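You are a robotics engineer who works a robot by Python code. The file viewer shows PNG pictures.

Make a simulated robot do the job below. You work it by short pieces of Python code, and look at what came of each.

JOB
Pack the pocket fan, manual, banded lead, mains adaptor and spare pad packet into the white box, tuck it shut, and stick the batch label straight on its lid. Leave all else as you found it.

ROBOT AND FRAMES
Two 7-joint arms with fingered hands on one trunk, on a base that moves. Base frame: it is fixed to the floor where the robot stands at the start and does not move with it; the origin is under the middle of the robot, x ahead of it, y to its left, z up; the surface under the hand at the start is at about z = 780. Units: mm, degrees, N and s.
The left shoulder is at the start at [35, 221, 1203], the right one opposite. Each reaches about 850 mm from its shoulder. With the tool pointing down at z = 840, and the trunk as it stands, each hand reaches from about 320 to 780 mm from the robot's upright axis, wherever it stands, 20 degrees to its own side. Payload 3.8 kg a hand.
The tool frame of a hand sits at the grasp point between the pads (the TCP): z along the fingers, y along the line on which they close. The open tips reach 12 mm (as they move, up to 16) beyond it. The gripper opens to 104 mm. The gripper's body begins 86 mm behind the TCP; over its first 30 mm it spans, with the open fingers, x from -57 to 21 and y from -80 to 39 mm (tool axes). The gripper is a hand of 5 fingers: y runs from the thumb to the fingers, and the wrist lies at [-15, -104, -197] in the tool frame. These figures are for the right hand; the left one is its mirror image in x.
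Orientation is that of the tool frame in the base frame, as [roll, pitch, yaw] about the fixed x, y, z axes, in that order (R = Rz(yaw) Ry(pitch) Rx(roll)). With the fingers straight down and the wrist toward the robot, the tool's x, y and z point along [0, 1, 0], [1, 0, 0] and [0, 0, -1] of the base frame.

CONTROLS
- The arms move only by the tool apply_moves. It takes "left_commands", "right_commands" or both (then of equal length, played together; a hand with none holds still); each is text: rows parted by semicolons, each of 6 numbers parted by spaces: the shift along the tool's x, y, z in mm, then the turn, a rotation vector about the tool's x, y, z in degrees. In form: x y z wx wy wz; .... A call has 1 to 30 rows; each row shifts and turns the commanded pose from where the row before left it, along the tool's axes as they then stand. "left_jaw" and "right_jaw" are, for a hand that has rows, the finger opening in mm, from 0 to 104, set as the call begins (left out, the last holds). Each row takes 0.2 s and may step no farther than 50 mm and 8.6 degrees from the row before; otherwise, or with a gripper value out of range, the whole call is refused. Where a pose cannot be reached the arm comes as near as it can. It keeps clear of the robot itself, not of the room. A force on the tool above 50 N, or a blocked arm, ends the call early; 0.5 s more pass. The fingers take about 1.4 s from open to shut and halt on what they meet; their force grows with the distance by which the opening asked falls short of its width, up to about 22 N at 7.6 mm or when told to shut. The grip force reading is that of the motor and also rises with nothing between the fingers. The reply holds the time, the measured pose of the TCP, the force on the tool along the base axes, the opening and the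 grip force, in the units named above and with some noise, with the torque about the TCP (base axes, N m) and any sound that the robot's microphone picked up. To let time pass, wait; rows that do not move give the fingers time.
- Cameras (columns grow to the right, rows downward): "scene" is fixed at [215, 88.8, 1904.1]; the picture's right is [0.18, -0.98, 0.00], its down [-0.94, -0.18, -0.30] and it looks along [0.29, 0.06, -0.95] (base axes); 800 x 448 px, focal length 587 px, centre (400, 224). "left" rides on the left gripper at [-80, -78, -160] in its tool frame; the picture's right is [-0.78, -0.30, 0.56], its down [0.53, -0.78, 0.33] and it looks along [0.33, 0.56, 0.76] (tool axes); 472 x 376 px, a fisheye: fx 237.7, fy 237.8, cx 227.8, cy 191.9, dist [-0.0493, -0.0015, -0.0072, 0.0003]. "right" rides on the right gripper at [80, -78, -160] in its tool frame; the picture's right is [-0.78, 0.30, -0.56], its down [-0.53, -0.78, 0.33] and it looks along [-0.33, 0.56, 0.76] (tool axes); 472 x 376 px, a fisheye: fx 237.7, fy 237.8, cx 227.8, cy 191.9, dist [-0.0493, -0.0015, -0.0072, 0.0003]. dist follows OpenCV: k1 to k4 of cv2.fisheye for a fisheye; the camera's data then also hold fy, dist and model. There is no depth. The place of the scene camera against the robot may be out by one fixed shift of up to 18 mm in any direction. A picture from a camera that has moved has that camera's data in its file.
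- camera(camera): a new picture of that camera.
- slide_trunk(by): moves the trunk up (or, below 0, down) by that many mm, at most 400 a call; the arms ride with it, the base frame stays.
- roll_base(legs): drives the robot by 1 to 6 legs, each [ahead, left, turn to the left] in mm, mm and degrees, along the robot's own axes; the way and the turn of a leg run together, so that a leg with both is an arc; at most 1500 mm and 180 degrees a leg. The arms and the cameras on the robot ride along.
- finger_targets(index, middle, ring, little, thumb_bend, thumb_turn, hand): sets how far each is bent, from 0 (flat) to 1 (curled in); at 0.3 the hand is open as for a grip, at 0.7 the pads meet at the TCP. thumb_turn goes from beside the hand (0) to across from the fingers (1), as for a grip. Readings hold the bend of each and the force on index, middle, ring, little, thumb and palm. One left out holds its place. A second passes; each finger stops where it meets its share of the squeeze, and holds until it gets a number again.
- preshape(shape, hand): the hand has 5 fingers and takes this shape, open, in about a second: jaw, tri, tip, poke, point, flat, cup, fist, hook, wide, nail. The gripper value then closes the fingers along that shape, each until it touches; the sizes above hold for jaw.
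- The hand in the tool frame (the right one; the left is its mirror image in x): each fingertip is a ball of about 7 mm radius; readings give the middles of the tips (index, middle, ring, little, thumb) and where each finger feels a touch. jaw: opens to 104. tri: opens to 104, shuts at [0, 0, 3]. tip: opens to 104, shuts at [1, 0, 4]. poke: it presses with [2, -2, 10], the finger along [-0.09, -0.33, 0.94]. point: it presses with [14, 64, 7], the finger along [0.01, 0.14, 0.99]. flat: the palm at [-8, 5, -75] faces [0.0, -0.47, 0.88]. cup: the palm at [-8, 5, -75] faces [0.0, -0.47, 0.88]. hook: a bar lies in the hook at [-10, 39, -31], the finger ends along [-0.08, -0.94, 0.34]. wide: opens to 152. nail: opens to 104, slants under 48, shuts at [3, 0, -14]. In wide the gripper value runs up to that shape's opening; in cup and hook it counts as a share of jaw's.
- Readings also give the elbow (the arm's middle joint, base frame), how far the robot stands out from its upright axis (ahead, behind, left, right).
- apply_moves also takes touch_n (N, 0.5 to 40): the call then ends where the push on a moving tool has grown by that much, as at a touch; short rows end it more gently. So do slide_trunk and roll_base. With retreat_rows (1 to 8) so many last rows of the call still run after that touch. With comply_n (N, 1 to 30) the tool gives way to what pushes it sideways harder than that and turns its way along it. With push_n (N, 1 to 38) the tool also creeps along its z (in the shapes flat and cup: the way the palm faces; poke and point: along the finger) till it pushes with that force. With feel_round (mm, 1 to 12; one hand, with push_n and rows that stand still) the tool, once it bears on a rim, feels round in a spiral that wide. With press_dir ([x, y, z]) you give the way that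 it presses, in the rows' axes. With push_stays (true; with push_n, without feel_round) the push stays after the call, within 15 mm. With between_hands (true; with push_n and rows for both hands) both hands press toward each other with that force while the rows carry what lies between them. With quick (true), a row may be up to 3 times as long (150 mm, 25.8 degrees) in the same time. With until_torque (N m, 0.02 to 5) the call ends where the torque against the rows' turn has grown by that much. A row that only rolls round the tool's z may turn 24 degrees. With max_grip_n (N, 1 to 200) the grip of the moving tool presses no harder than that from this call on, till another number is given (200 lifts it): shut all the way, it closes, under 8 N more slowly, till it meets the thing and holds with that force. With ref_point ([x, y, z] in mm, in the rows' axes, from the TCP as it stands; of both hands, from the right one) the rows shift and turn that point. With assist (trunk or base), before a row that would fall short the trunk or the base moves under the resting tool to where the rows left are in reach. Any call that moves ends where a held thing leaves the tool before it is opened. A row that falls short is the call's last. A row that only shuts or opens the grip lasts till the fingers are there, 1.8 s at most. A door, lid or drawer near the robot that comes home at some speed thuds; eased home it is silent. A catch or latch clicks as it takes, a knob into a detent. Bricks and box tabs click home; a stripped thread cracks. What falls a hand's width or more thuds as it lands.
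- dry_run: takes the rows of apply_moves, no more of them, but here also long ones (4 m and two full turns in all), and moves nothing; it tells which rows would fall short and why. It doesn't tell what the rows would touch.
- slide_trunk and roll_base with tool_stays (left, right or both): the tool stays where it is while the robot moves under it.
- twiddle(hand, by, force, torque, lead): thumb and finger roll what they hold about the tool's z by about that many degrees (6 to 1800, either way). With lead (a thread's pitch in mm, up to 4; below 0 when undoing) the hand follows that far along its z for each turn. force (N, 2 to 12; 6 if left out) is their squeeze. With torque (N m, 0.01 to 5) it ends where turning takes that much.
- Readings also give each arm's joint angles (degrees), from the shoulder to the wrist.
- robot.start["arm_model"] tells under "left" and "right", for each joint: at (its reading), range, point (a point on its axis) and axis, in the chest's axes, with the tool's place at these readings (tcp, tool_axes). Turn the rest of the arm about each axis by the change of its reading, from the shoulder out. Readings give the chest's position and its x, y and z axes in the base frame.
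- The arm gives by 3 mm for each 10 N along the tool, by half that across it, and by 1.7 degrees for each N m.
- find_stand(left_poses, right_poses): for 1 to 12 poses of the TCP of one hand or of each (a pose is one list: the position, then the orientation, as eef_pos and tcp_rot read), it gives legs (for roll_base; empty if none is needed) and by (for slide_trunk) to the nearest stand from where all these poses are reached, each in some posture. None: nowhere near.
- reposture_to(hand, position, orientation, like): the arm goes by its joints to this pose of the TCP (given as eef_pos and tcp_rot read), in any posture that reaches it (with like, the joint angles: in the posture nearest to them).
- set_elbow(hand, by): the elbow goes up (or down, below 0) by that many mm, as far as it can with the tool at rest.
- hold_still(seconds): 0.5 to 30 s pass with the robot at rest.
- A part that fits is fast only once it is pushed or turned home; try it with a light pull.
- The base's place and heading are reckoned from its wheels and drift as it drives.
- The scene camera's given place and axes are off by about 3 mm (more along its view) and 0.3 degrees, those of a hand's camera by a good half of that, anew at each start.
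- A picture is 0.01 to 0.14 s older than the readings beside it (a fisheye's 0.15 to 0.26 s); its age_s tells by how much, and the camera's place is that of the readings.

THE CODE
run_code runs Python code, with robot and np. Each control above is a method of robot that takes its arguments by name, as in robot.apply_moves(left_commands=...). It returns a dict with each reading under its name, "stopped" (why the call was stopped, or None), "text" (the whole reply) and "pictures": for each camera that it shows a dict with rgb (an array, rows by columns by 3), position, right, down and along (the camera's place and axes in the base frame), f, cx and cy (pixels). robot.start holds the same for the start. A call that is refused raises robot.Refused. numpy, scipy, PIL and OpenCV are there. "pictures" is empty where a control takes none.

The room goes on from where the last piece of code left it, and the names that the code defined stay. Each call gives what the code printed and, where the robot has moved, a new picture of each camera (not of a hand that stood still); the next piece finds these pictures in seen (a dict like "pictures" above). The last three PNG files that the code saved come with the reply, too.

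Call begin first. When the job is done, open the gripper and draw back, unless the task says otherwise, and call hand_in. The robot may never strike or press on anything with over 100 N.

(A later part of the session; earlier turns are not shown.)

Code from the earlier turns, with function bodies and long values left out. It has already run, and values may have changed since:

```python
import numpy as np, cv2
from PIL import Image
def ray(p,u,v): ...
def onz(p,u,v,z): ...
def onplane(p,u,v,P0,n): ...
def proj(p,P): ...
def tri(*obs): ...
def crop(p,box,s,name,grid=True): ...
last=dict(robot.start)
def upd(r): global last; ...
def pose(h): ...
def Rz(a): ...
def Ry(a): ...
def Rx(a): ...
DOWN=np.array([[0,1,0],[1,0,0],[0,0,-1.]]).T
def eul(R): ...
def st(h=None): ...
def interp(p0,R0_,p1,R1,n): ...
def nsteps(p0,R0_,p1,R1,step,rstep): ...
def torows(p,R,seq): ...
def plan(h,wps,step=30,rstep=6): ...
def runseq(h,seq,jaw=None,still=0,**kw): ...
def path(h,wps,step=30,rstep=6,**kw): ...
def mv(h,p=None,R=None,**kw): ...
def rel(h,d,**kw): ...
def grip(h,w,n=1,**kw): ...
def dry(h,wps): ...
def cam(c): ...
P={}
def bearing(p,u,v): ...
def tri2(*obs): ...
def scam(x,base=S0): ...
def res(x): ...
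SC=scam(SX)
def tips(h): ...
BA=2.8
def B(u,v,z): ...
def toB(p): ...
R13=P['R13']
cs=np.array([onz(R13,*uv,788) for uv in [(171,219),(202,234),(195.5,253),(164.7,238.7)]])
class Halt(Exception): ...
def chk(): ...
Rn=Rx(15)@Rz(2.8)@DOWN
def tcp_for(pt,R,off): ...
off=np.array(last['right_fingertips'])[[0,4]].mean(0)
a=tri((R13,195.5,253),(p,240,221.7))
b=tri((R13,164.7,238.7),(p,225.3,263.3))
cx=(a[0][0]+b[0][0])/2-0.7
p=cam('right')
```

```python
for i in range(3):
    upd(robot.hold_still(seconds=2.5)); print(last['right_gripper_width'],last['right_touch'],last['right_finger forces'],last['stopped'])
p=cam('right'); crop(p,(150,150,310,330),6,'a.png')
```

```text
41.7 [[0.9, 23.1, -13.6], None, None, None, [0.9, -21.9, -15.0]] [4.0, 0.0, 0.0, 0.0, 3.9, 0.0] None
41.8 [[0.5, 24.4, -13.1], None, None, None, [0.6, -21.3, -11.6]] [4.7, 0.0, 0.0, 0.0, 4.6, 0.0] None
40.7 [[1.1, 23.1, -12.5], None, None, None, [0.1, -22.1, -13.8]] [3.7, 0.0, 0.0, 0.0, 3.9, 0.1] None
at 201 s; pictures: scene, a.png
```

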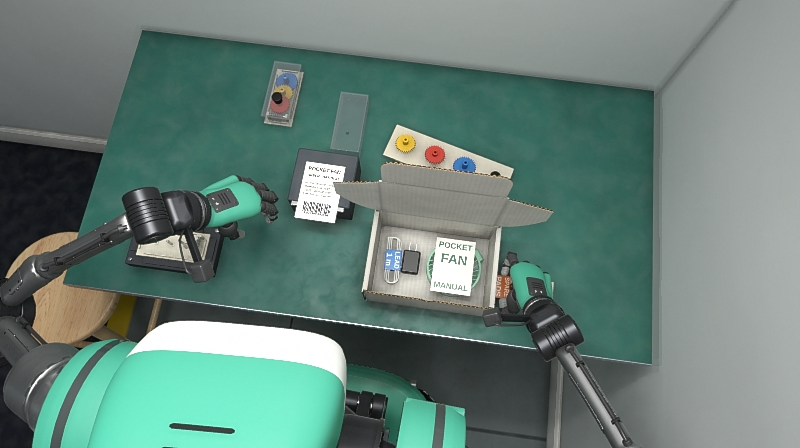

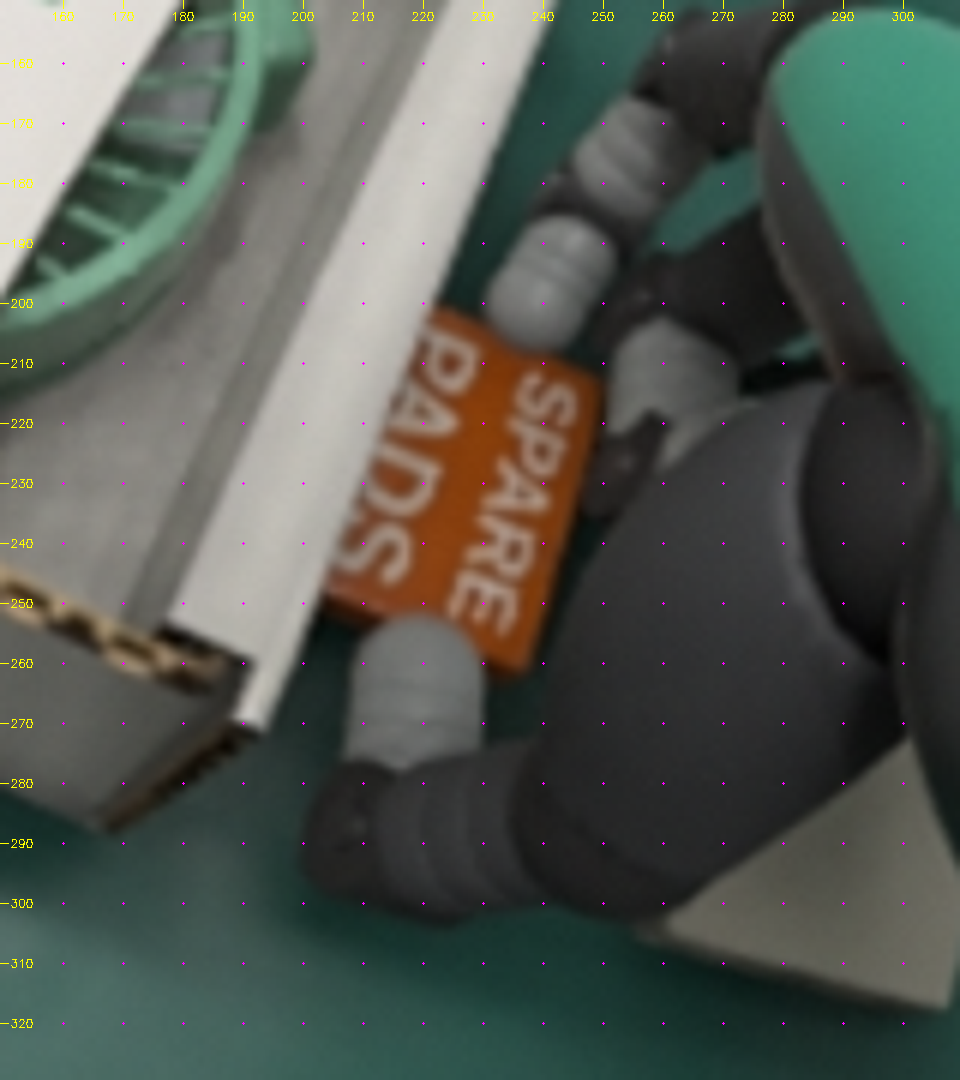

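```python
off=np.array([0.8,0,-14.3]); Rn2=Rx(10)@Rz(2.8)@DOWN
path('right',[(tcp_for([474,-57,892],Rn,off),Rn),(tcp_for(B(-4,-95,894),Rn,off),Rn),(tcp_for(B(-3,-30,890),Rn2,off),Rn2),(tcp_for(B(-3,-30,838),Rn2,off),Rn2)],step=10); st('right'); chk()
mv('right',tcp_for(B(-3,-30,818),Rn2,off),None,step=2,touch_n=2.5); st('right'); print(tips('right')[[0,4]])
```

```text
R pos [488.   44.5 876.9] rot [179.6 -11.7  92.6] F [0. 0. 0.] w 40.7 gf 5.0 ff [3.8, 0.0, 0.1, 0.1, 4.0, 0.1] 
   elbow [ 158.7 -254.5 1105.2] q [ 85.   92.3 -83.7 144.1  56.4 -53.3  63.6]
   t 205.7 stopped None base [77.7, 262.7, -0.1] out [474.0, 390.0, 554.0, 581.0] chest [106.0, 260.5, 1114.9]
   ! right_touch: [[0.2, 23.0, -12.2], -, -, -, [0.4, -21.9, -13.3]]
   ! right hand out of reach, approached as far as the arm can: row 22 (row 22: joint 4 at its end (1 is at the shoulder); short by 10.0 mm and 1.0 degrees)
STOP: stopped in row 8 (right hand): the force on the tool changed by as much as was asked; the commanded pose now lies on the row's line, as far along as the tool got
R pos [485.4  61.8 810.5] rot [179.5 -11.7  92.6] F [-0.2  0.   1.5] w 41.1 gf 5.0 ff [4.8, 0.0, 0.1, 0.0, 4.5, 0.0] 
   elbow [ 186.3 -247.6 1087.3] q [ 76.   86.3 -89.7 141.5  37.1 -49.3  74.5]
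   t 214.1 stopped stopped in row 8 (right hand): the force on the tool changed by as much as was asked; the commanded pose now lies on the row's line, as far along as the tool got base [77.7, 262.7, -0.1] out [470.0, 390.0, 554.0, 576.0] chest [105.7, 260.5, 1114.9]
   ! right_touch: [[0.7, 23.2, -13.2], -, -, -, [1.3, -22.2, -13.0]]
[[513.2  62.1 824.9]
 [457.6  58.8 824.7]]
at 214 s; pictures: scene, right
```

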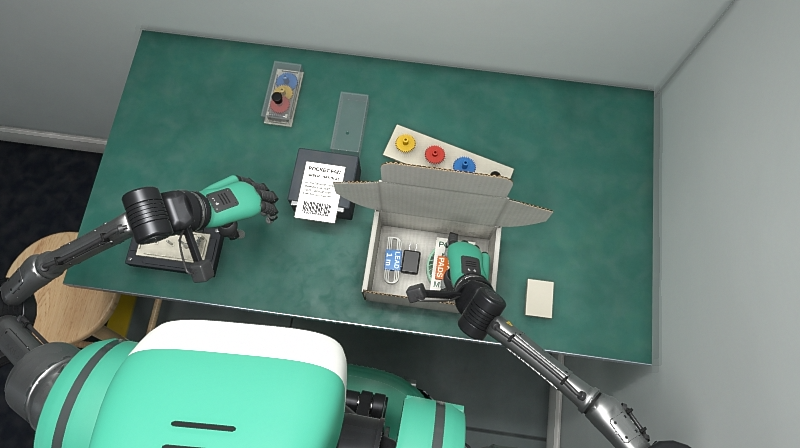

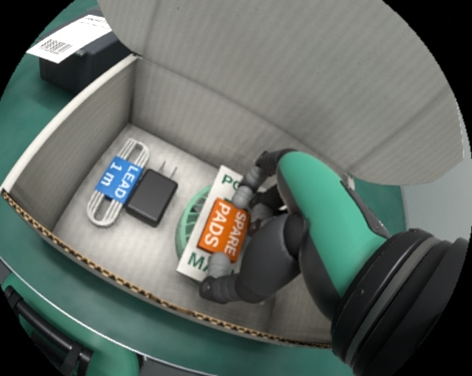

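```python
rel('right',[0,0,2.5])
grip('right',51,n=3); st('right')
rel('right',[0,0,30],step=8)
path('right',[([482,55,885],Rx(10)@Rz(25)@DOWN),([470,-60,915],Rz(50)@DOWN),([460,-150,930],Rz(50)@DOWN)],step=20); st('right')
s=cam('scene'); crop(s,(325,150,565,325),6,'a.png')
```

```text
R pos [484.2  61.3 810.1] rot [179.6 -11.7  92.6] F [0.1 0.5 0.2] w 51.0 gf 0.0 ff [0.0, 0.0, 0.0, 0.0, 0.2, 0.0] 
   elbow [ 188.7 -249.6 1086.8] q [ 76.1  86.3 -89.5 141.6  37.7 -49.4  74.3]
   t 216.3 stopped None base [77.7, 262.7, -0.1] out [472.0, 390.0, 554.0, 577.0] chest [105.8, 260.4, 1114.9]
R pos [ 459.9 -151.4  929.4] rot [179.9  -0.2 140.1] F [-0.1 -0.1  0.6] w 51.0 gf 0.0 ff [0.1, 0.0, 0.0, 0.1, 0.0, 0.0] 
   elbow [  75.  -244.4 1133.2] q [ 89.2 109.  -79.7 114.7 121.4 -63.1 -51.3]
   t 221.0 stopped None base [77.7, 262.7, -0.1] out [459.0, 390.0, 554.0, 561.0] chest [102.2, 261.0, 1123.3]
at 221 s; pictures: scene, right, a.png
```

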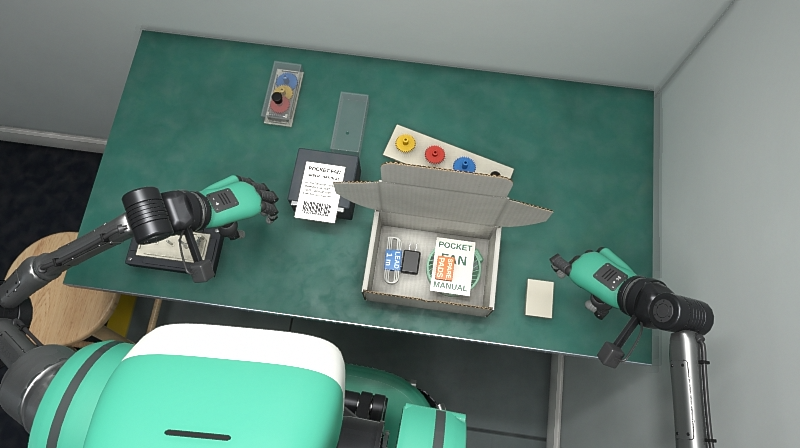

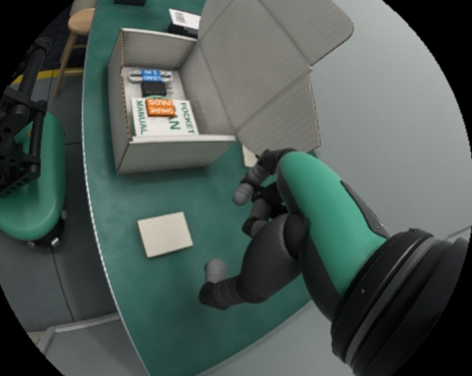

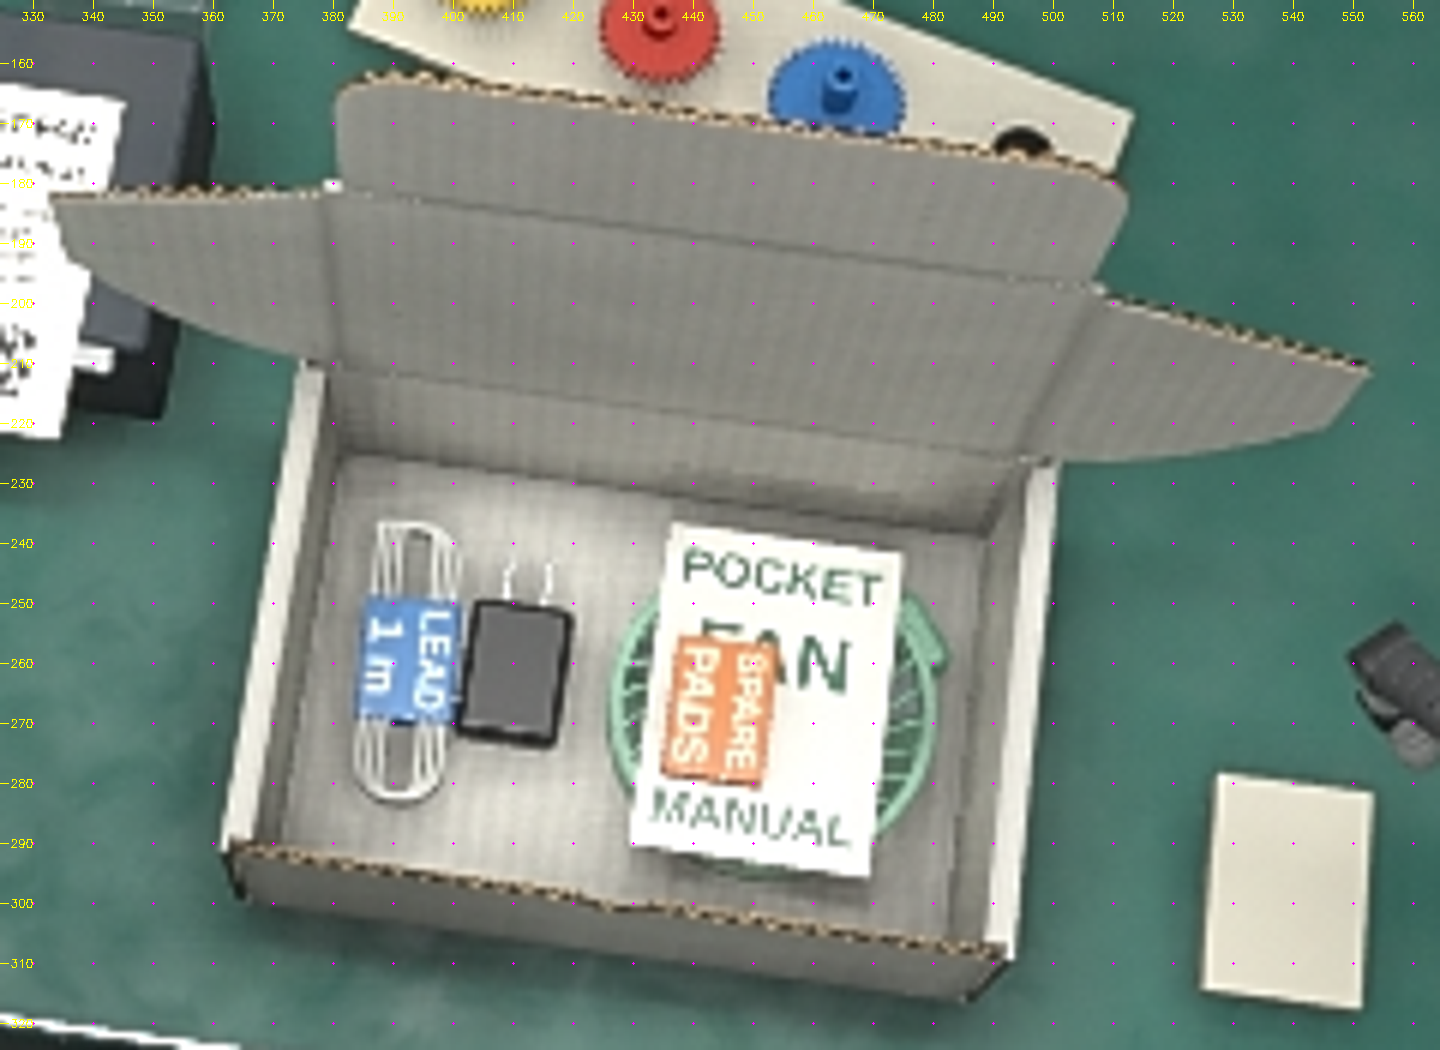

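```python
P['S4']=seen['scene'];P['R14']=seen['right']
mv('left',[440,380,1010],Rz(-20)@DOWN,step=25,still=2); st('left'); P['L10']=cam('left')
crop(P['R14'],(90,0,370,200),5,'a.png');crop(P['L10'],(150,0,430,220),5,'b.png')
```

```text
L pos [462.3 393.7 962.4] rot [-179.9    0.2   52.3] F [0.2 1.5 1. ] w 37.3 gf 0.1 ff [0.0, 0.1, 0.0, 0.1, 0.0, 0.0] 
   elbow [ 255.4  734.6 1014.1] q [ 47.6  61.  -25.7 143.7  70.1 -84.7  27.6]
   t 221.8 stopped None base [77.7, 262.7, -0.1] out [450.0, 390.0, 546.0, 561.0] chest [102.4, 261.3, 1123.3]
   ! left hand out of reach, approached as far as the arm can: row 2 (row 2: joint 4 at its end (1 is at the shoulder); short by 9.0 mm and 3.0 degrees)
at 222 s; pictures: scene, left, a.png, b.png
```

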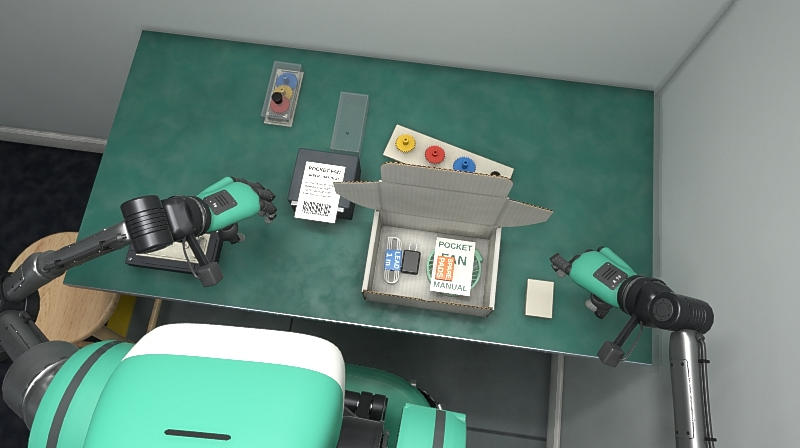

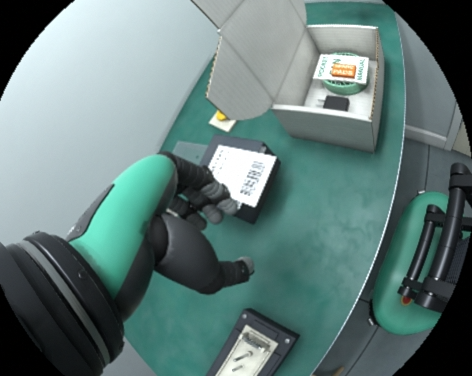

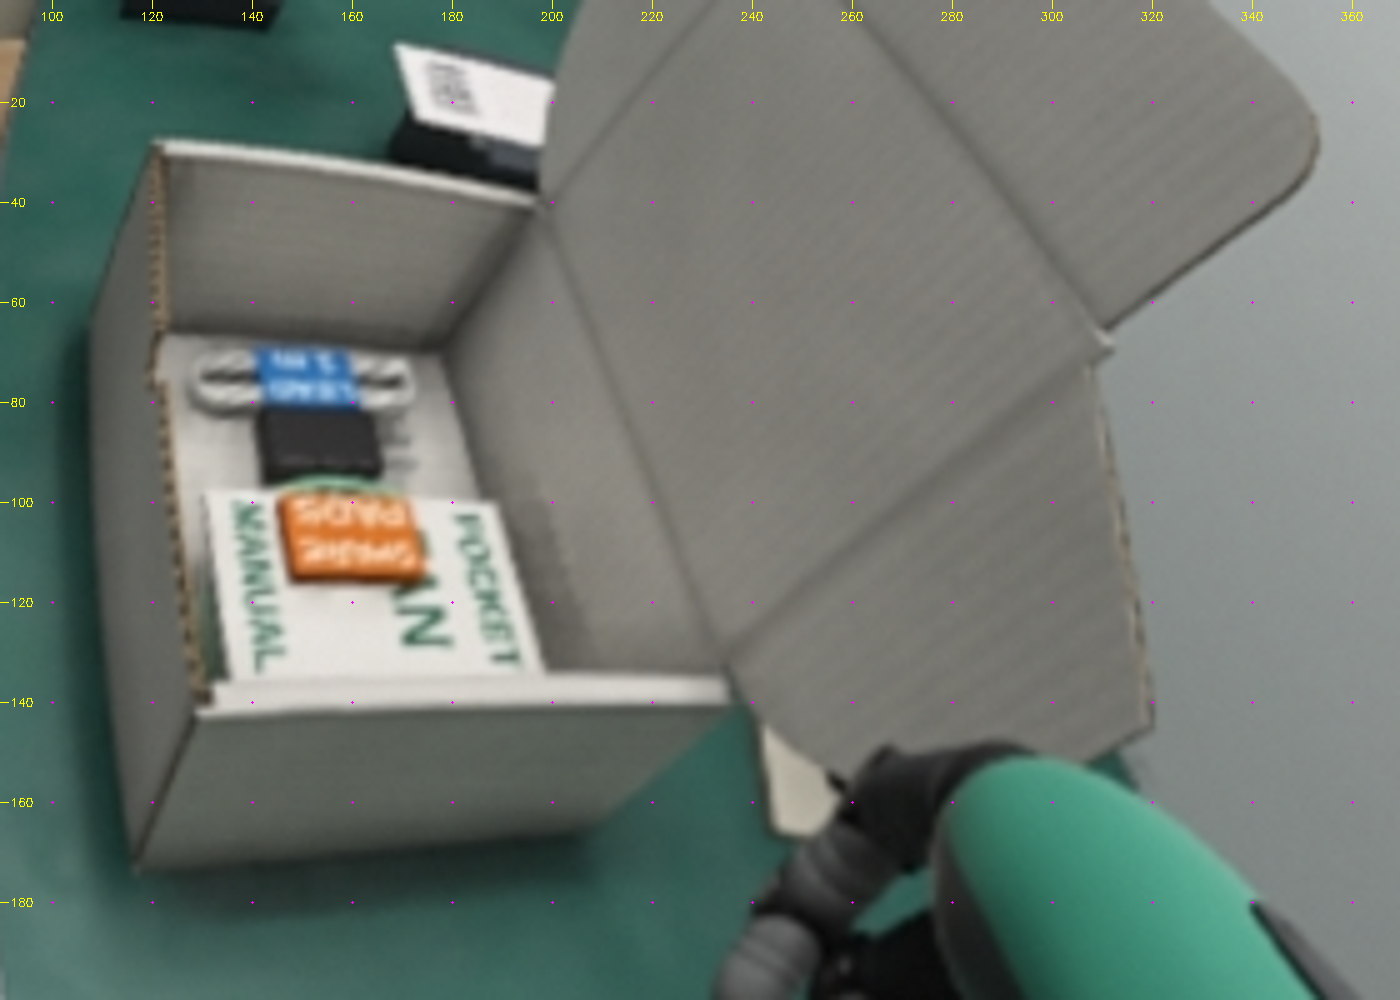

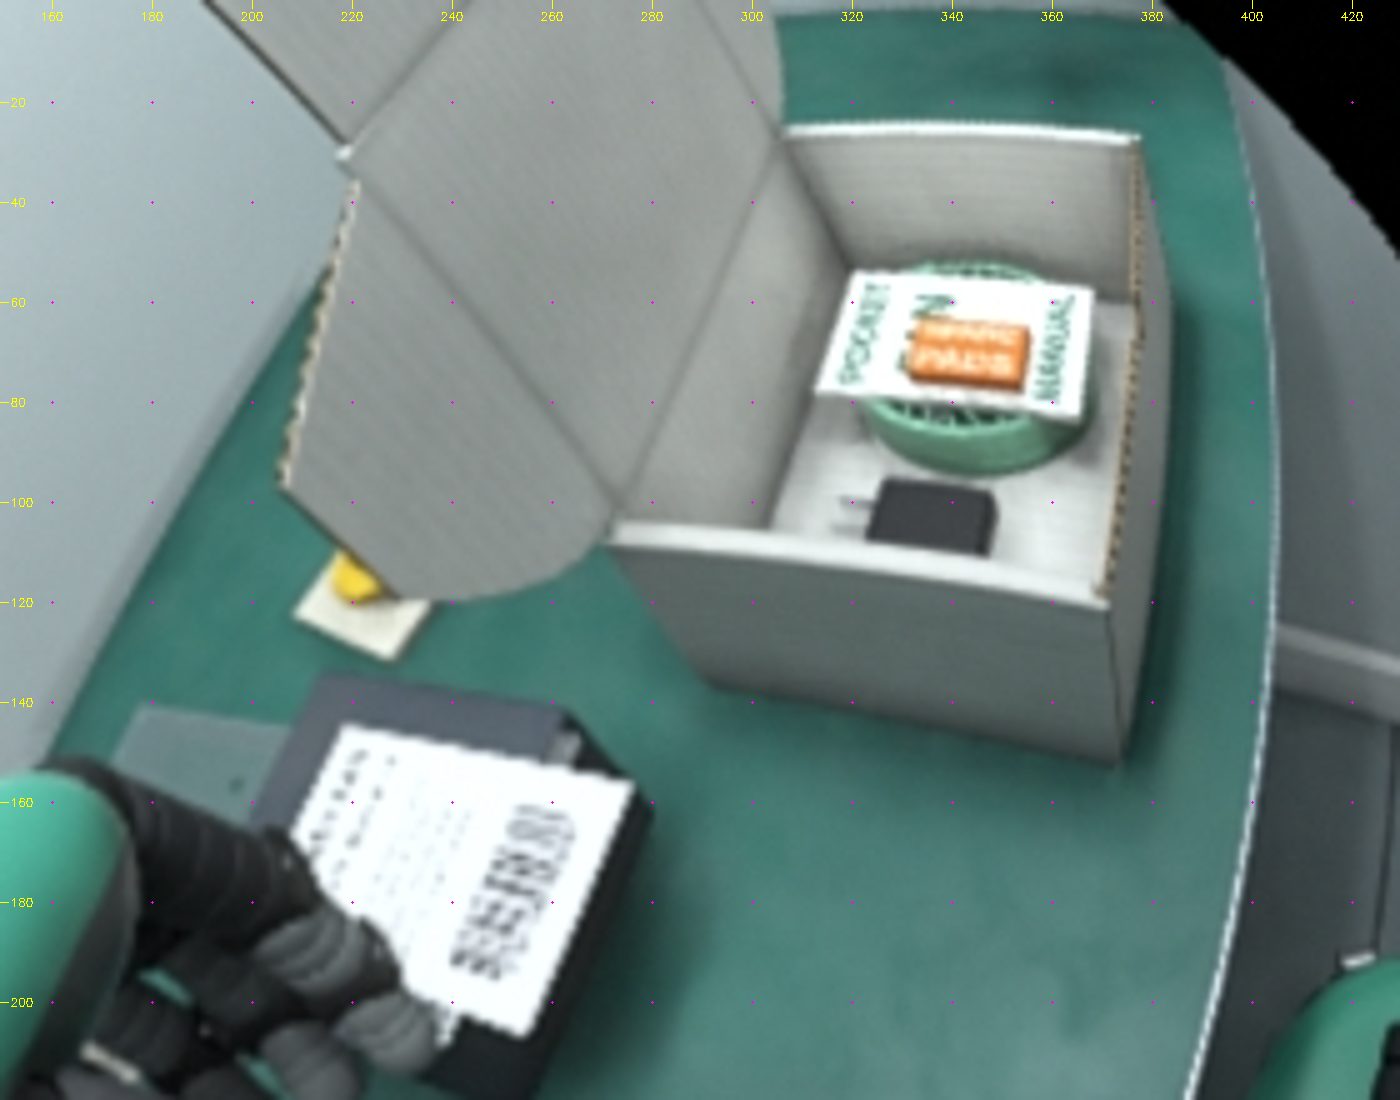

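```python
R14,L10=P['R14'],P['L10']
for n,o in dict(TR=[(SC,508.3,197),(R14,312,69)],wRtop=[(SC,506,198.5),(R14,307,72.5)],wRtip=[(SC,553,211.3),(R14,320,145)],
 TL=[(SC,378.7,179.7),(L10,217,30)],wLtop=[(SC,378.7,181.7),(L10,220,35.5)],wLtip=[(SC,332.7,182),(L10,205.5,96.5)],wLc=[(SC,336,191.5),(L10,229,119.5)],
 hL=[(SC,380.5,210.7),(L10,273.5,101),(R14,199,41)],hR=[(SC,494.5,225.7),(R14,234,129),(L10,305,27)],
 FL=[(SC,361.3,291.3),(L10,371.5,121.5),(R14,120.5,27.5)],FR=[(SC,493.7,309.3),(R14,128.5,142.7),(L10,377.5,26.3)],
 FLb=[(L10,374,153),(SC,364.7,299.3)],FRb=[(R14,116.5,174.5),(SC,486,316)],
 flapR=[(SC,512.5,183),(R14,350,36)]).items():
    X,e=tri(*o); print(n,toB(X),e)
for uv in [(353.5,28),(345,15),(331,0),(311,65.5)]: print(toB(onplane(R14,*uv,B(77,0,1000),Rz(BA)[:,0])))
for uv in [(272,105),(262,112.5),(250,117.5),(240,119.7),(229,119.5),(205.5,96.5),(220,35.5)]: print('wing',toB(onplane(L10,*uv,B(75,0,1000),Rz(BA)[:,0])))
```

```text
TR [  77.  -105.4 1019.1] [0.6, 0.6]
wRtop [  77.7 -103.7 1010.6] [0.2, 0.2]
wRtip [  75.2 -185.1  984.2] [0.6, 0.6]
TL [  77.7  102.9 1021.9] [1.0, 1.0]
wLtop [  78.3  103.7 1013.1] [0.3, 0.3]
wLtip [ 77.5 182.  986.4] [1.0, 1.0]
wLc [ 78.7 182.1 938.3] [0.9, 0.9]
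hL [ 75.2 104.6 874.7] [1.1, 1.0, 0.9]
hR [  73.2 -103.6  875.5] [1.8, 1.9, 0.8]
FL [-77.2 117.6 870.5] [0.7, 0.9, 0.6]
FR [ -79.2 -117.6  871.2] [0.7, 1.6, 0.9]
FLb [-76.4 117.5 788.2] [0.5, 0.5]
FRb [ -78.  -115.9  780.4] [1.2, 1.2]
flapR [  75.7 -101.2 1082.4] [0.3, 0.3]
[  77.   -94.3 1092.7]
[  77.   -73.8 1096.5]
[  77.   -43.6 1098.5]
[  77.  -100.3 1020.2]
wing [ 75.  111.7 875.2]
wing [ 75.  136.5 889.5]
wing [ 75.  158.2 908.1]
wing [ 75.  172.1 923.5]
wing [ 75.  183.2 940.8]
wing [ 75.  182.4 987.3]
wing [  75.   106.6 1014.7]
at 222 s; pictures: none, as the robot has not moved
```

```python
UH,ZH,LL,FL_=76.,873.,148.,77.
WO=[(0,5),(16,32),(35,54),(50,68),(66,79),(113,79),(140,1)]
def lidax(th):
    t=np.radians(th); return np.array([-np.cos(t),0,np.sin(t)]),np.array([-np.sin(t),0,-np.cos(t)])
def BV(q): return B(*q)
def lidpt(th,d,v,o=0):
    a,n=lidax(th); return np.array([UH,v,ZH])+a*d-n*o
def wingpt(th,s,ph,d,r,o=0):
    a,n=lidax(th); p=np.radians(ph); ev=np.array([0,s,0.])
    w=ev*np.cos(p)+n*np.sin(p); out=ev*np.sin(p)-n*np.cos(p)
    return np.array([UH,s*104,ZH])+a*d+w*r+out*o
def flappt(th,ps,r,v,o=0):
    a,n=lidax(th); p=np.radians(ps); f=a*np.cos(p)+n*np.sin(p); out=a*np.sin(p)-n*np.cos(p)
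    return np.array([UH,v,ZH])+a*LL+f*r+out*o
def model(th,pl,pr,ps):
    L=[]
    L.append([np.array(q,float) for q in [(-78,117.5,870.5),(-78,-117.5,870.5),(77,-117.5,870.5),(77,117.5,870.5),(-78,117.5,870.5)]])
    L.append([lidpt(th,0,107),lidpt(th,LL,107),lidpt(th,LL,-107),lidpt(th,0,-107)])
    for s,ph in ((1,pl),(-1,pr)): L.append([wingpt(th,s,ph,d,r) for d,r in WO])
    L.append([flappt(th,ps,r,v) for r,v in [(0,101),(60,101),(72,95),(77,82),(77,-82),(72,-95),(60,-101),(0,-101)]])
    return L
def overlay(p,box,s,name,st_=None):
    if p.get('model')!='fisheye': p=dict(SC,rgb=p['rgb'])
    crop(p,box,s,name)
    if st_ is None: return
    a=np.array(Image.open(name)).copy()
    for l,col in zip(model(*st_),[(255,0,0),(0,0,255),(0,255,255),(255,0,255),(255,128,0)]):
        pts=[]
        for x,y in zip(l[:-1],l[1:]):
            for t in np.linspace(0,1,8): pts.append((proj(p,BV(x+(y-x)*t))-box[:2]+.5)*s)
        cv2.polylines(a,[np.array(pts).astype(np.int32)],False,col,1,cv2.LINE_AA)
    Image.fromarray(a).save(name)
overlay(P['S4'],(325,150,565,325),5,'a.png',(90,0,0,0))
upd(robot.preshape(shape='point',hand='right')); print(last['right_fingertips'],last['right_bend']); st('right')
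OFFR=np.array(last['right_fingertips'][0])
RwR=Rz(BA+28)@DOWN
def pinR(ph,r=58,d=92,o=11): return (tcp_for(BV(wingpt(90,-1,ph,d,r,o)),RwR,OFFR),RwR)
appR=[(tcp_for(B(40,-225,965),RwR,OFFR),RwR),(tcp_for(B(100,-215,965),RwR,OFFR),RwR),(tcp_for(B(100,-165,965),RwR,OFFR),RwR)]
dry('right',appR+[pinR(ph) for ph in range(0,161,20)])
print([w[0] for w in appR])
```

```text
[[13.7, 64.4, -0.9], [-8.9, -8.2, -53.4], [-25.4, -9.5, -58.8], [-36.7, -9.9, -60.6], [17.3, 32.0, -26.7]] [0.28, 0.97, 0.98, 0.96, 1.0, 0.59]
R pos [ 460.  -151.3  929.3] rot [-180.    -0.3  140. ] F [ 0.2  0.3 -0.1] w 0.0 gf 0.1 ff [0.1, 0.0, 0.0, 0.0, 0.0, 0.0] 
   elbow [  75.  -244.4 1133.2] q [ 89.2 109.  -79.7 114.8 121.3 -63.1 -51.2]
   t 223.4 stopped None base [77.7, 262.7, -0.1] out [450.0, 390.0, 545.0, 561.0] chest [102.3, 261.1, 1123.3]
every row is in reach
right fingertips at the last pose, as now bent (base frame): [[534.0, 41.0, 965.0], [484.0, -15.0, 1018.0], [490.0, -30.0, 1024.0], [495.0, -41.0, 1026.0], [505.0, 29.0, 991.0]]
[array([ 489.5, -176.2,  964.1]), array([ 548.9, -163.3,  964.1]), array([ 546.5, -113.3,  964.1])]
at 223 s; pictures: scene, right, a.png
```

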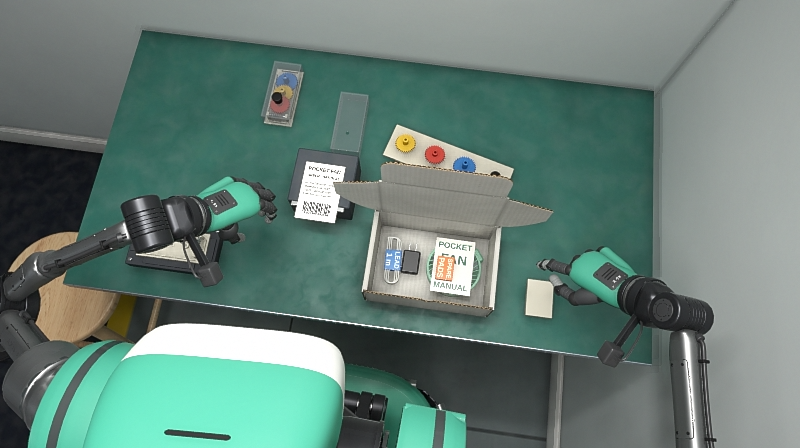

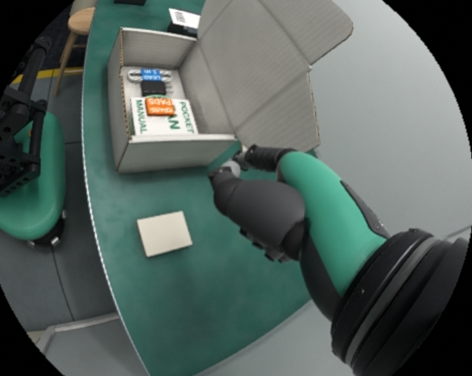

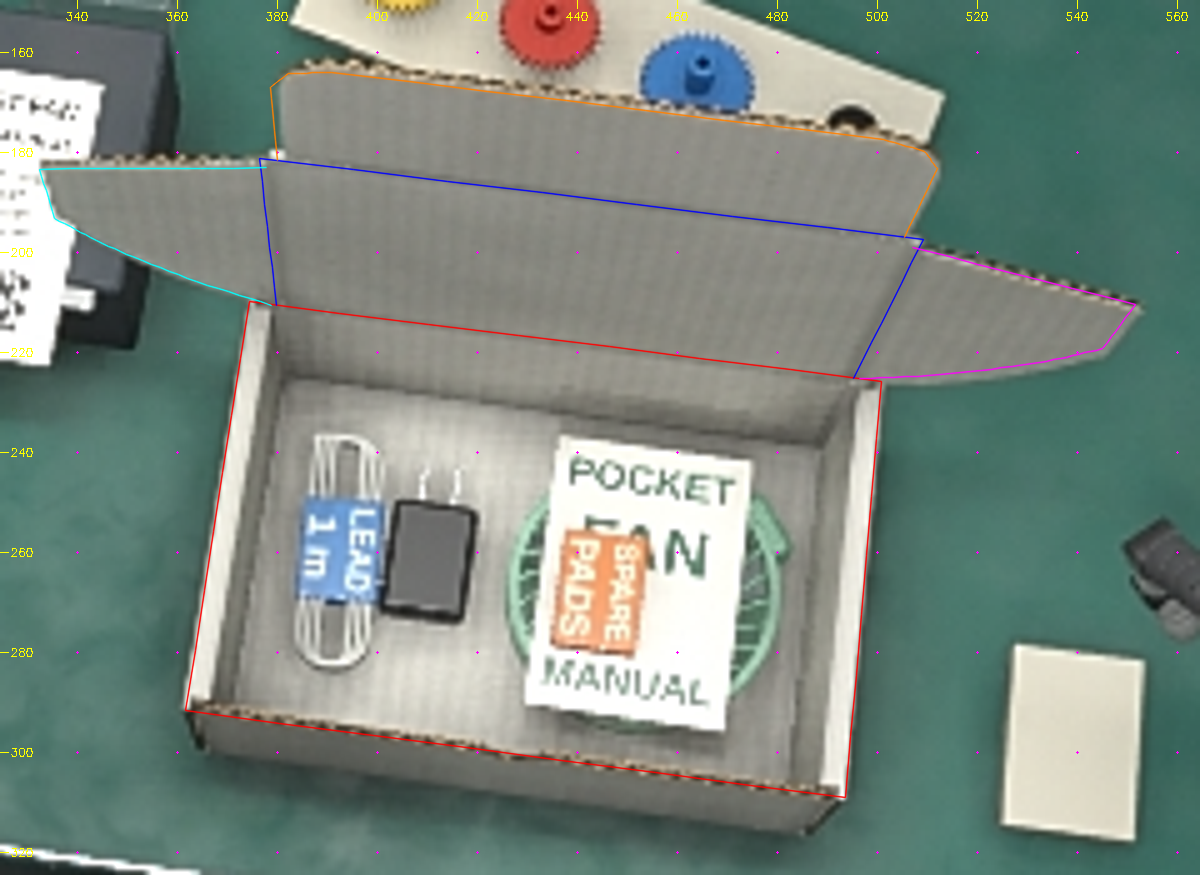

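```python
upd(robot.preshape(shape='tip',hand='right')); grip('right',104); print(last['right_fingertips'],last['right_bend'])
OFFR=np.array(last['right_fingertips'][0])
appR=[(tcp_for(B(40,-230,962),RwR,OFFR),RwR),(tcp_for(B(102,-222,962),RwR,OFFR),RwR),(tcp_for(B(102,-168,962),RwR,OFFR),RwR)]
path('right',appR[:2],step=20); st('right'); chk()
path('right',appR[2:],step=10,still=2); st('right'); print([toB(t) for t in tips('right')])
overlay(cam('right'),(90,0,370,260),4,'a.png',(90,0,0,0)); overlay(cam('scene'),(340,130,640,330),4,'b.png',(90,0,0,0))
```

```text
[[0.0, 56.3, 3.2], [-8.6, -4.0, -46.9], [-25.5, -5.6, -55.9], [-36.3, -8.1, -62.1], [-0.6, -59.8, 1.5]] [0.31, 0.93, 0.95, 0.96, 0.3, 0.97]
R pos [ 551.5 -153.5  963.9] rot [-180.    -0.1  120.9] F [-0.5  0.6  0.1] w 101.8 gf 0.0 ff [0.0, 0.0, 0.0, 0.0, 0.0, 0.0] 
   elbow [ 141.3 -251.7 1122.5] q [ 89.   95.1 -72.  106.  106.2 -61.8 -22.4]
   t 226.9 stopped None base [77.8, 262.7, -0.1] out [531.0, 390.0, 545.0, 571.0] chest [102.5, 261.1, 1123.4]
R pos [ 547.5 -100.3  966.6] rot [179.9   0.  120.9] F [-0.7 -0.3 -0.2] w 101.8 gf 0.1 ff [0.0, 0.0, 0.0, 0.0, 0.0, 0.0] 
   elbow [ 154.6 -255.7 1124.5] q [ 88.1  93.8 -70.4 114.2 100.8 -60.2 -11.7]
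   t 228.5 stopped None base [77.7, 262.7, -0.1] out [528.0, 390.0, 545.0, 576.0] chest [102.3, 261.1, 1123.4]
[array([ 100.9, -167.9,  963.5]), array([  51.7, -203.9, 1013.5]), array([  58.2, -219.6, 1022.5]), array([  61. , -229.3, 1028.3]), array([  -1.3, -223.1,  965. ])]
at 229 s; pictures: scene, right, a.png, b.png
```

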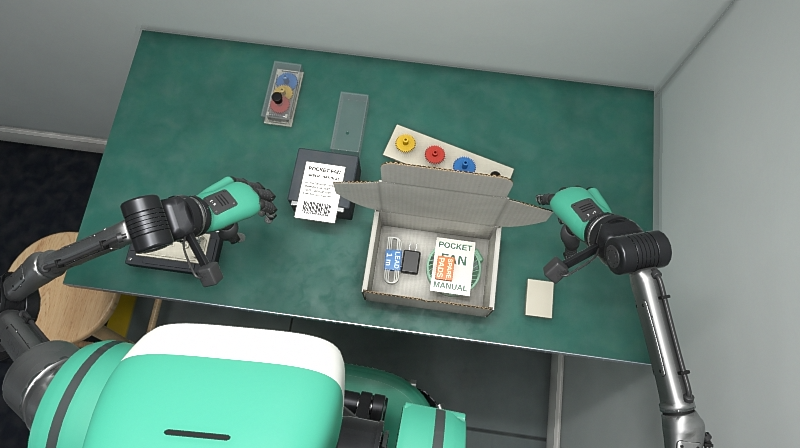

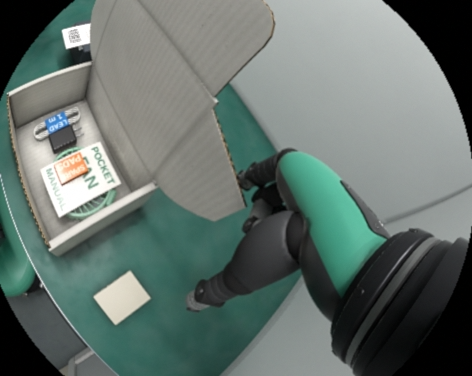

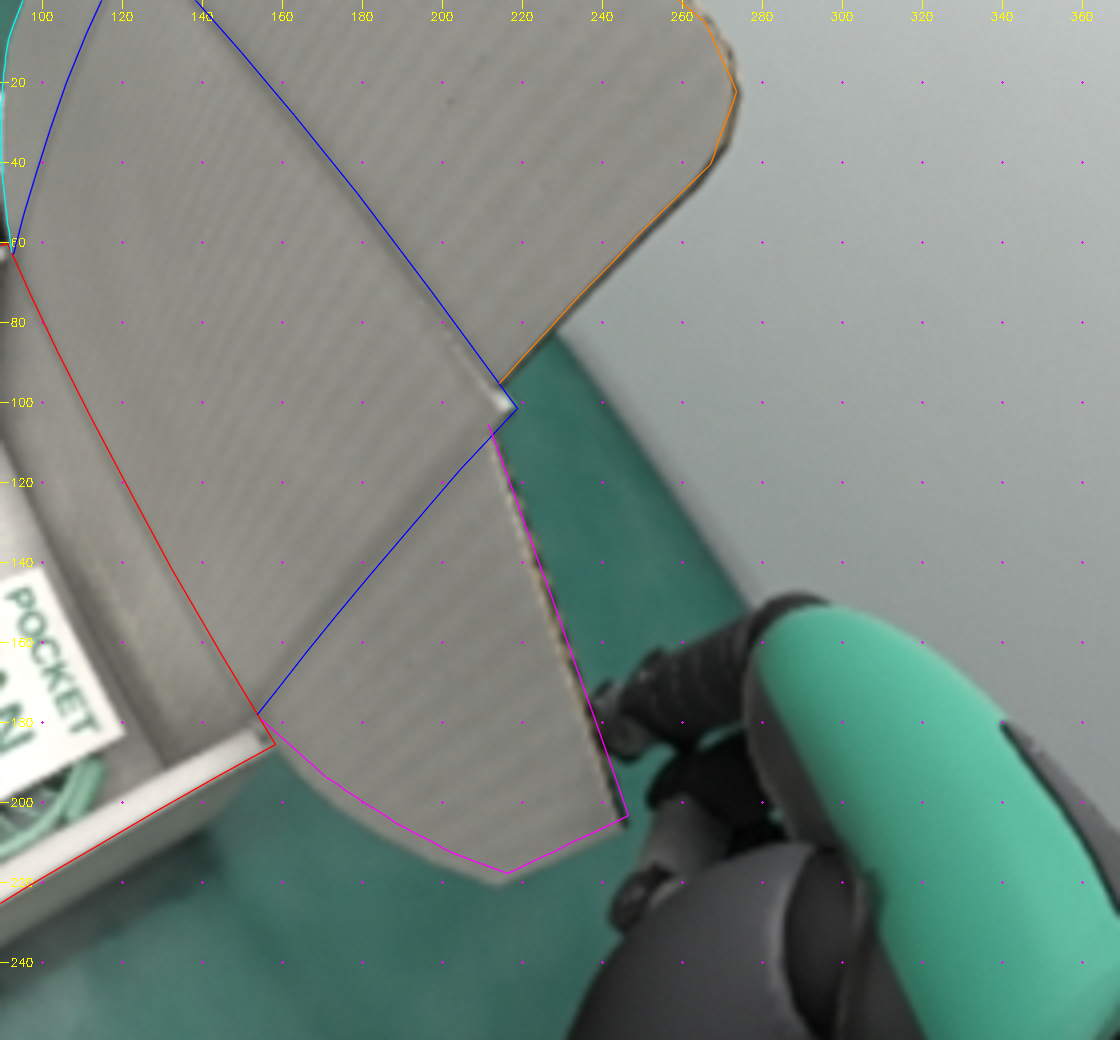

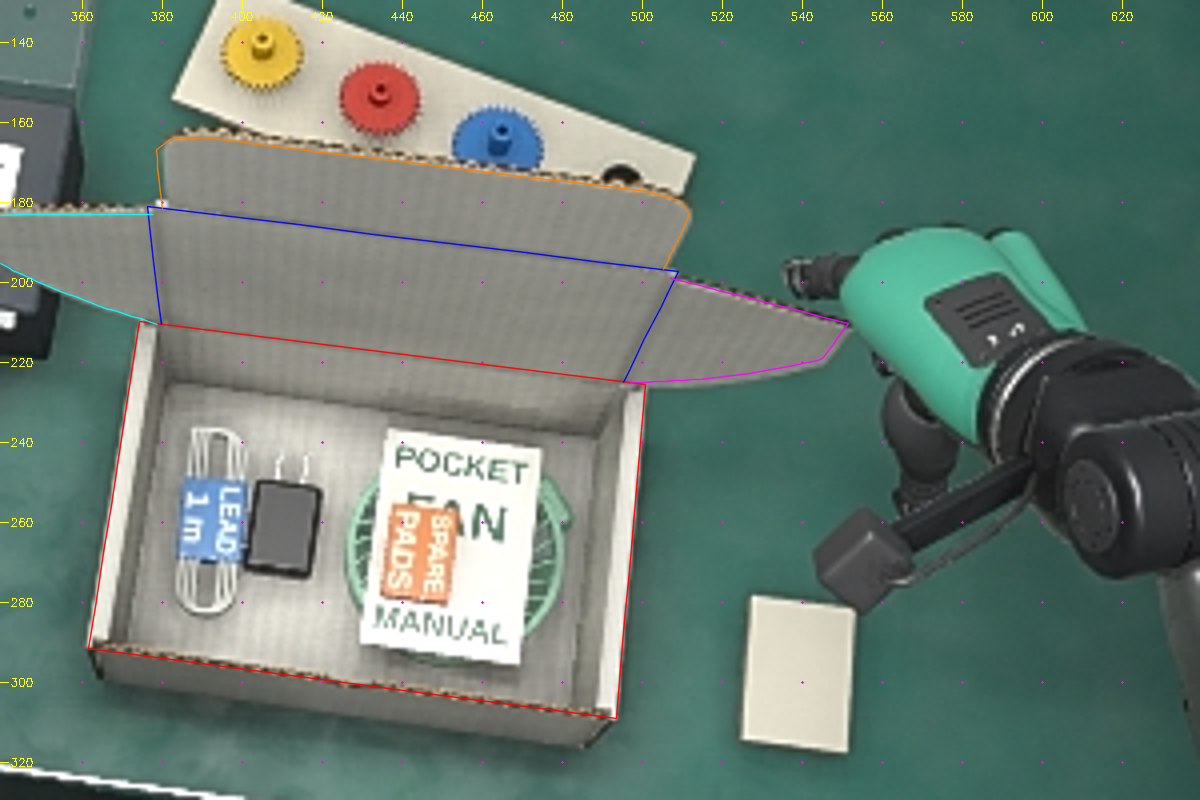

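```python
def pinR(ph,r=60,d=85,o=10,th=90): return (tcp_for(BV(wingpt(th,-1,ph,d,r,o)),RwR,OFFR),RwR)
path('right',[pinR(ph) for ph in range(0,61,6)],step=7,still=3); st('right')
overlay(cam('right'),(90,0,370,260),4,'a.png',(90,0,60,0)); overlay(cam('scene'),(320,130,620,330),4,'b.png',(90,0,60,0))
```

```text
R pos [475.2 -79.  961.8] rot [179.9   0.4 120.5] F [ 1.3 -1.   1.4] w 103.0 gf 0.1 ff [1.9, 0.0, 0.0, 0.0, 0.0, 0.1] 
   elbow [  78.8 -246.6 1136.7] q [ 88.3 108.3 -70.8 130.8 102.8 -56.6  -8.7]
   t 232.2 stopped None base [77.7, 262.7, -0.1] out [456.0, 390.0, 545.0, 574.0] chest [103.2, 259.4, 1120.3]
   ! right_touch: [[9.1, 40.7, -32.5], -, -, -, -]
at 232 s; pictures: scene, right, a.png, b.png
```

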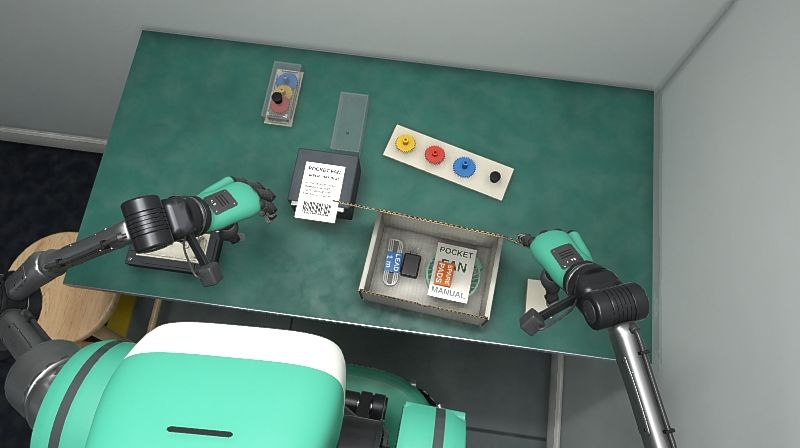

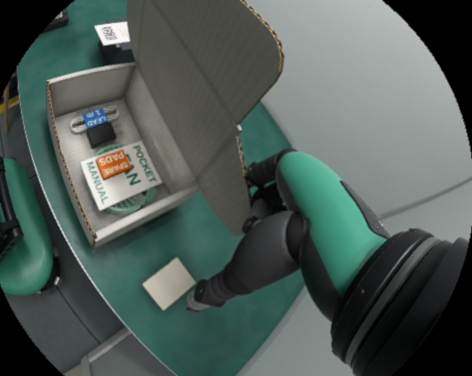

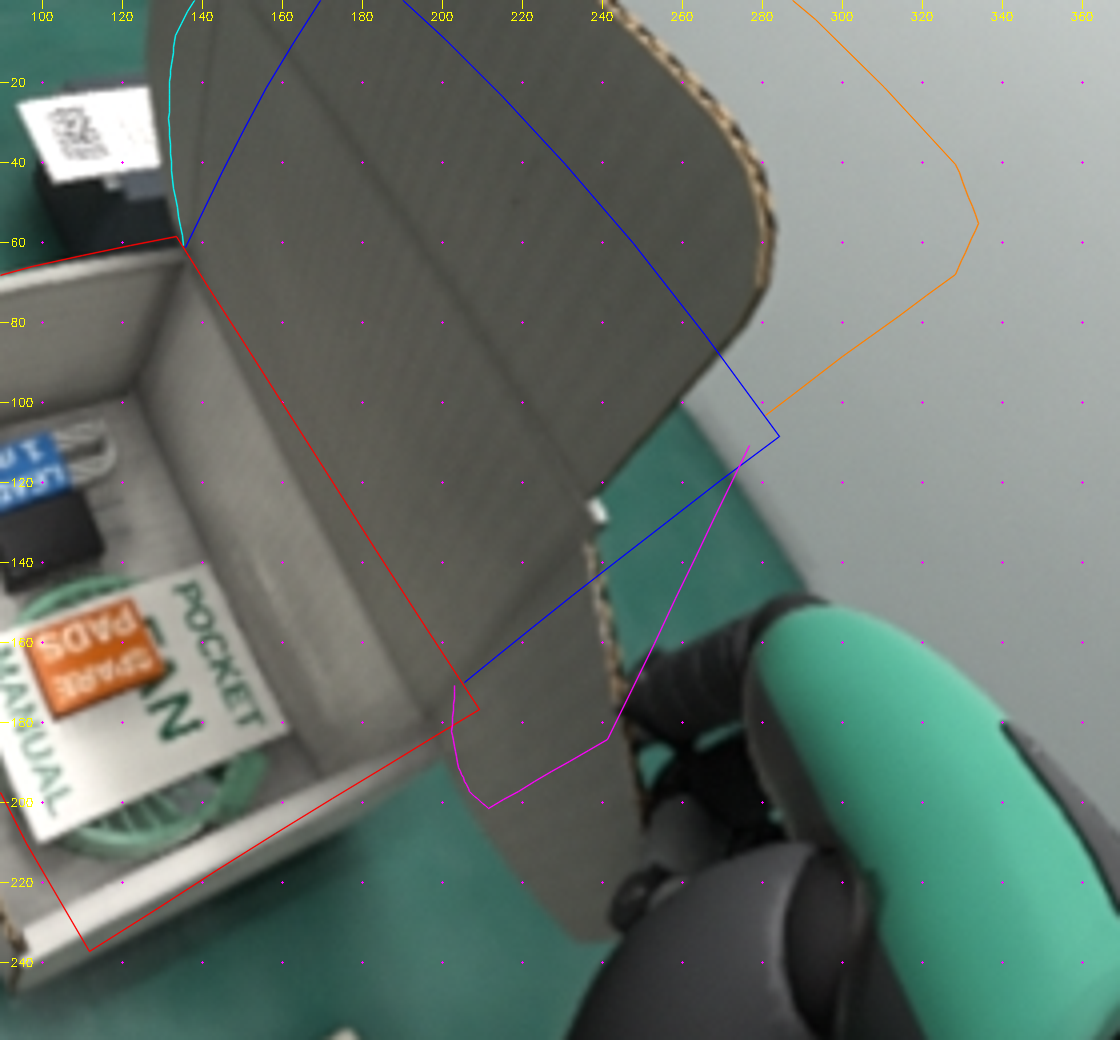

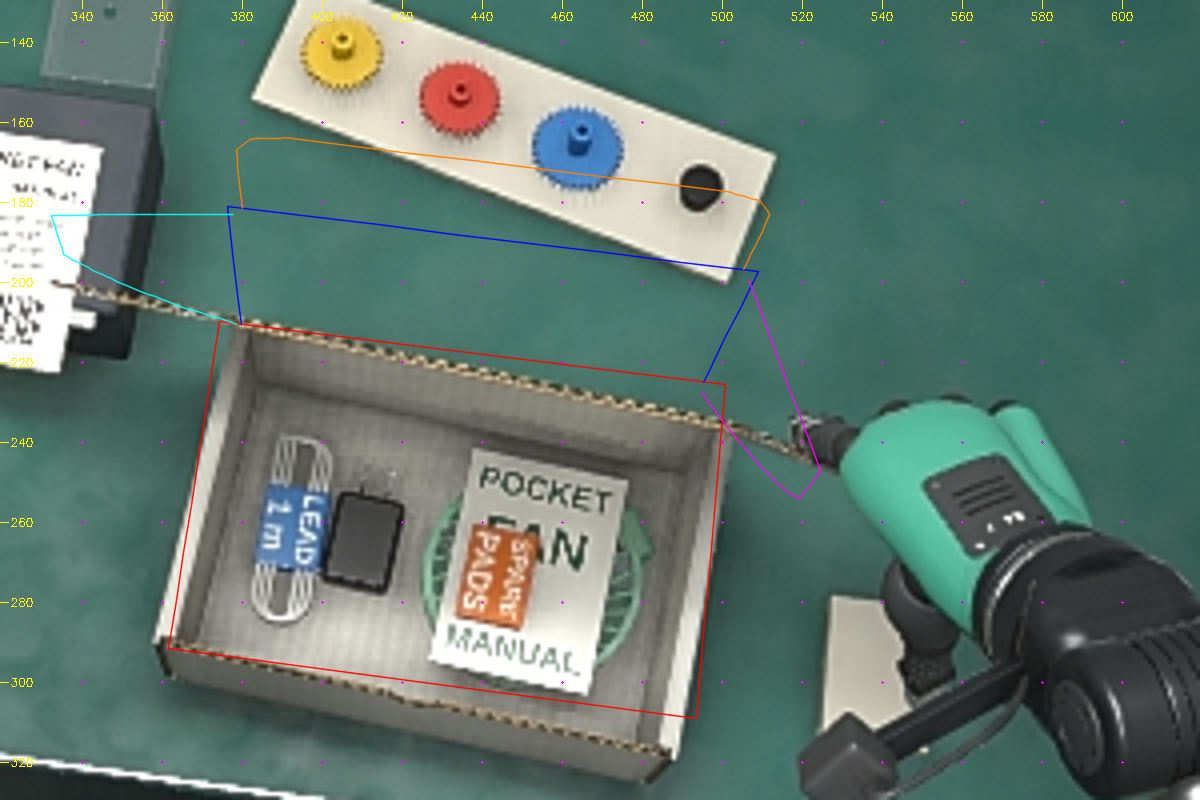

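```python
P['S5']=seen['scene'];P['R15']=seen['right']
path('right',[(tcp_for(B(60,-150,960),RwR,OFFR),RwR),(tcp_for(B(95,-175,960),RwR,OFFR),RwR),(tcp_for(B(95,-235,960),RwR,OFFR),RwR),(tcp_for(B(50,-250,960),RwR,OFFR),RwR)],step=10,still=2); st('right')
P['R16']=cam('right');P['S6']=cam('scene');P['L11']=cam('left')
overlay(P['R16'],(40,0,320,260),4,'a.png',(90,0,0,0)); overlay(P['S6'],(320,150,580,330),5,'b.png',(90,0,0,0)); overlay(P['L11'],(150,0,430,220),4,'c.png',(90,0,0,0))
```

```text
R pos [ 500.  -184.9  962.3] rot [-179.9   -0.2  121.1] F [ 0.  -0.5  0.1] w 96.7 gf 0.0 ff [0.0, 0.0, 0.0, 0.1, 0.0, 0.0] 
   elbow [  90.9 -248.5 1137.8] q [ 85.4 106.5 -70.4 110.4 113.7 -60.7 -30.6]
   t 236.7 stopped None base [77.7, 262.7, -0.1] out [480.0, 390.0, 545.0, 564.0] chest [103.2, 259.5, 1120.2]
at 238 s; pictures: scene, right, a.png, b.png, c.png
```

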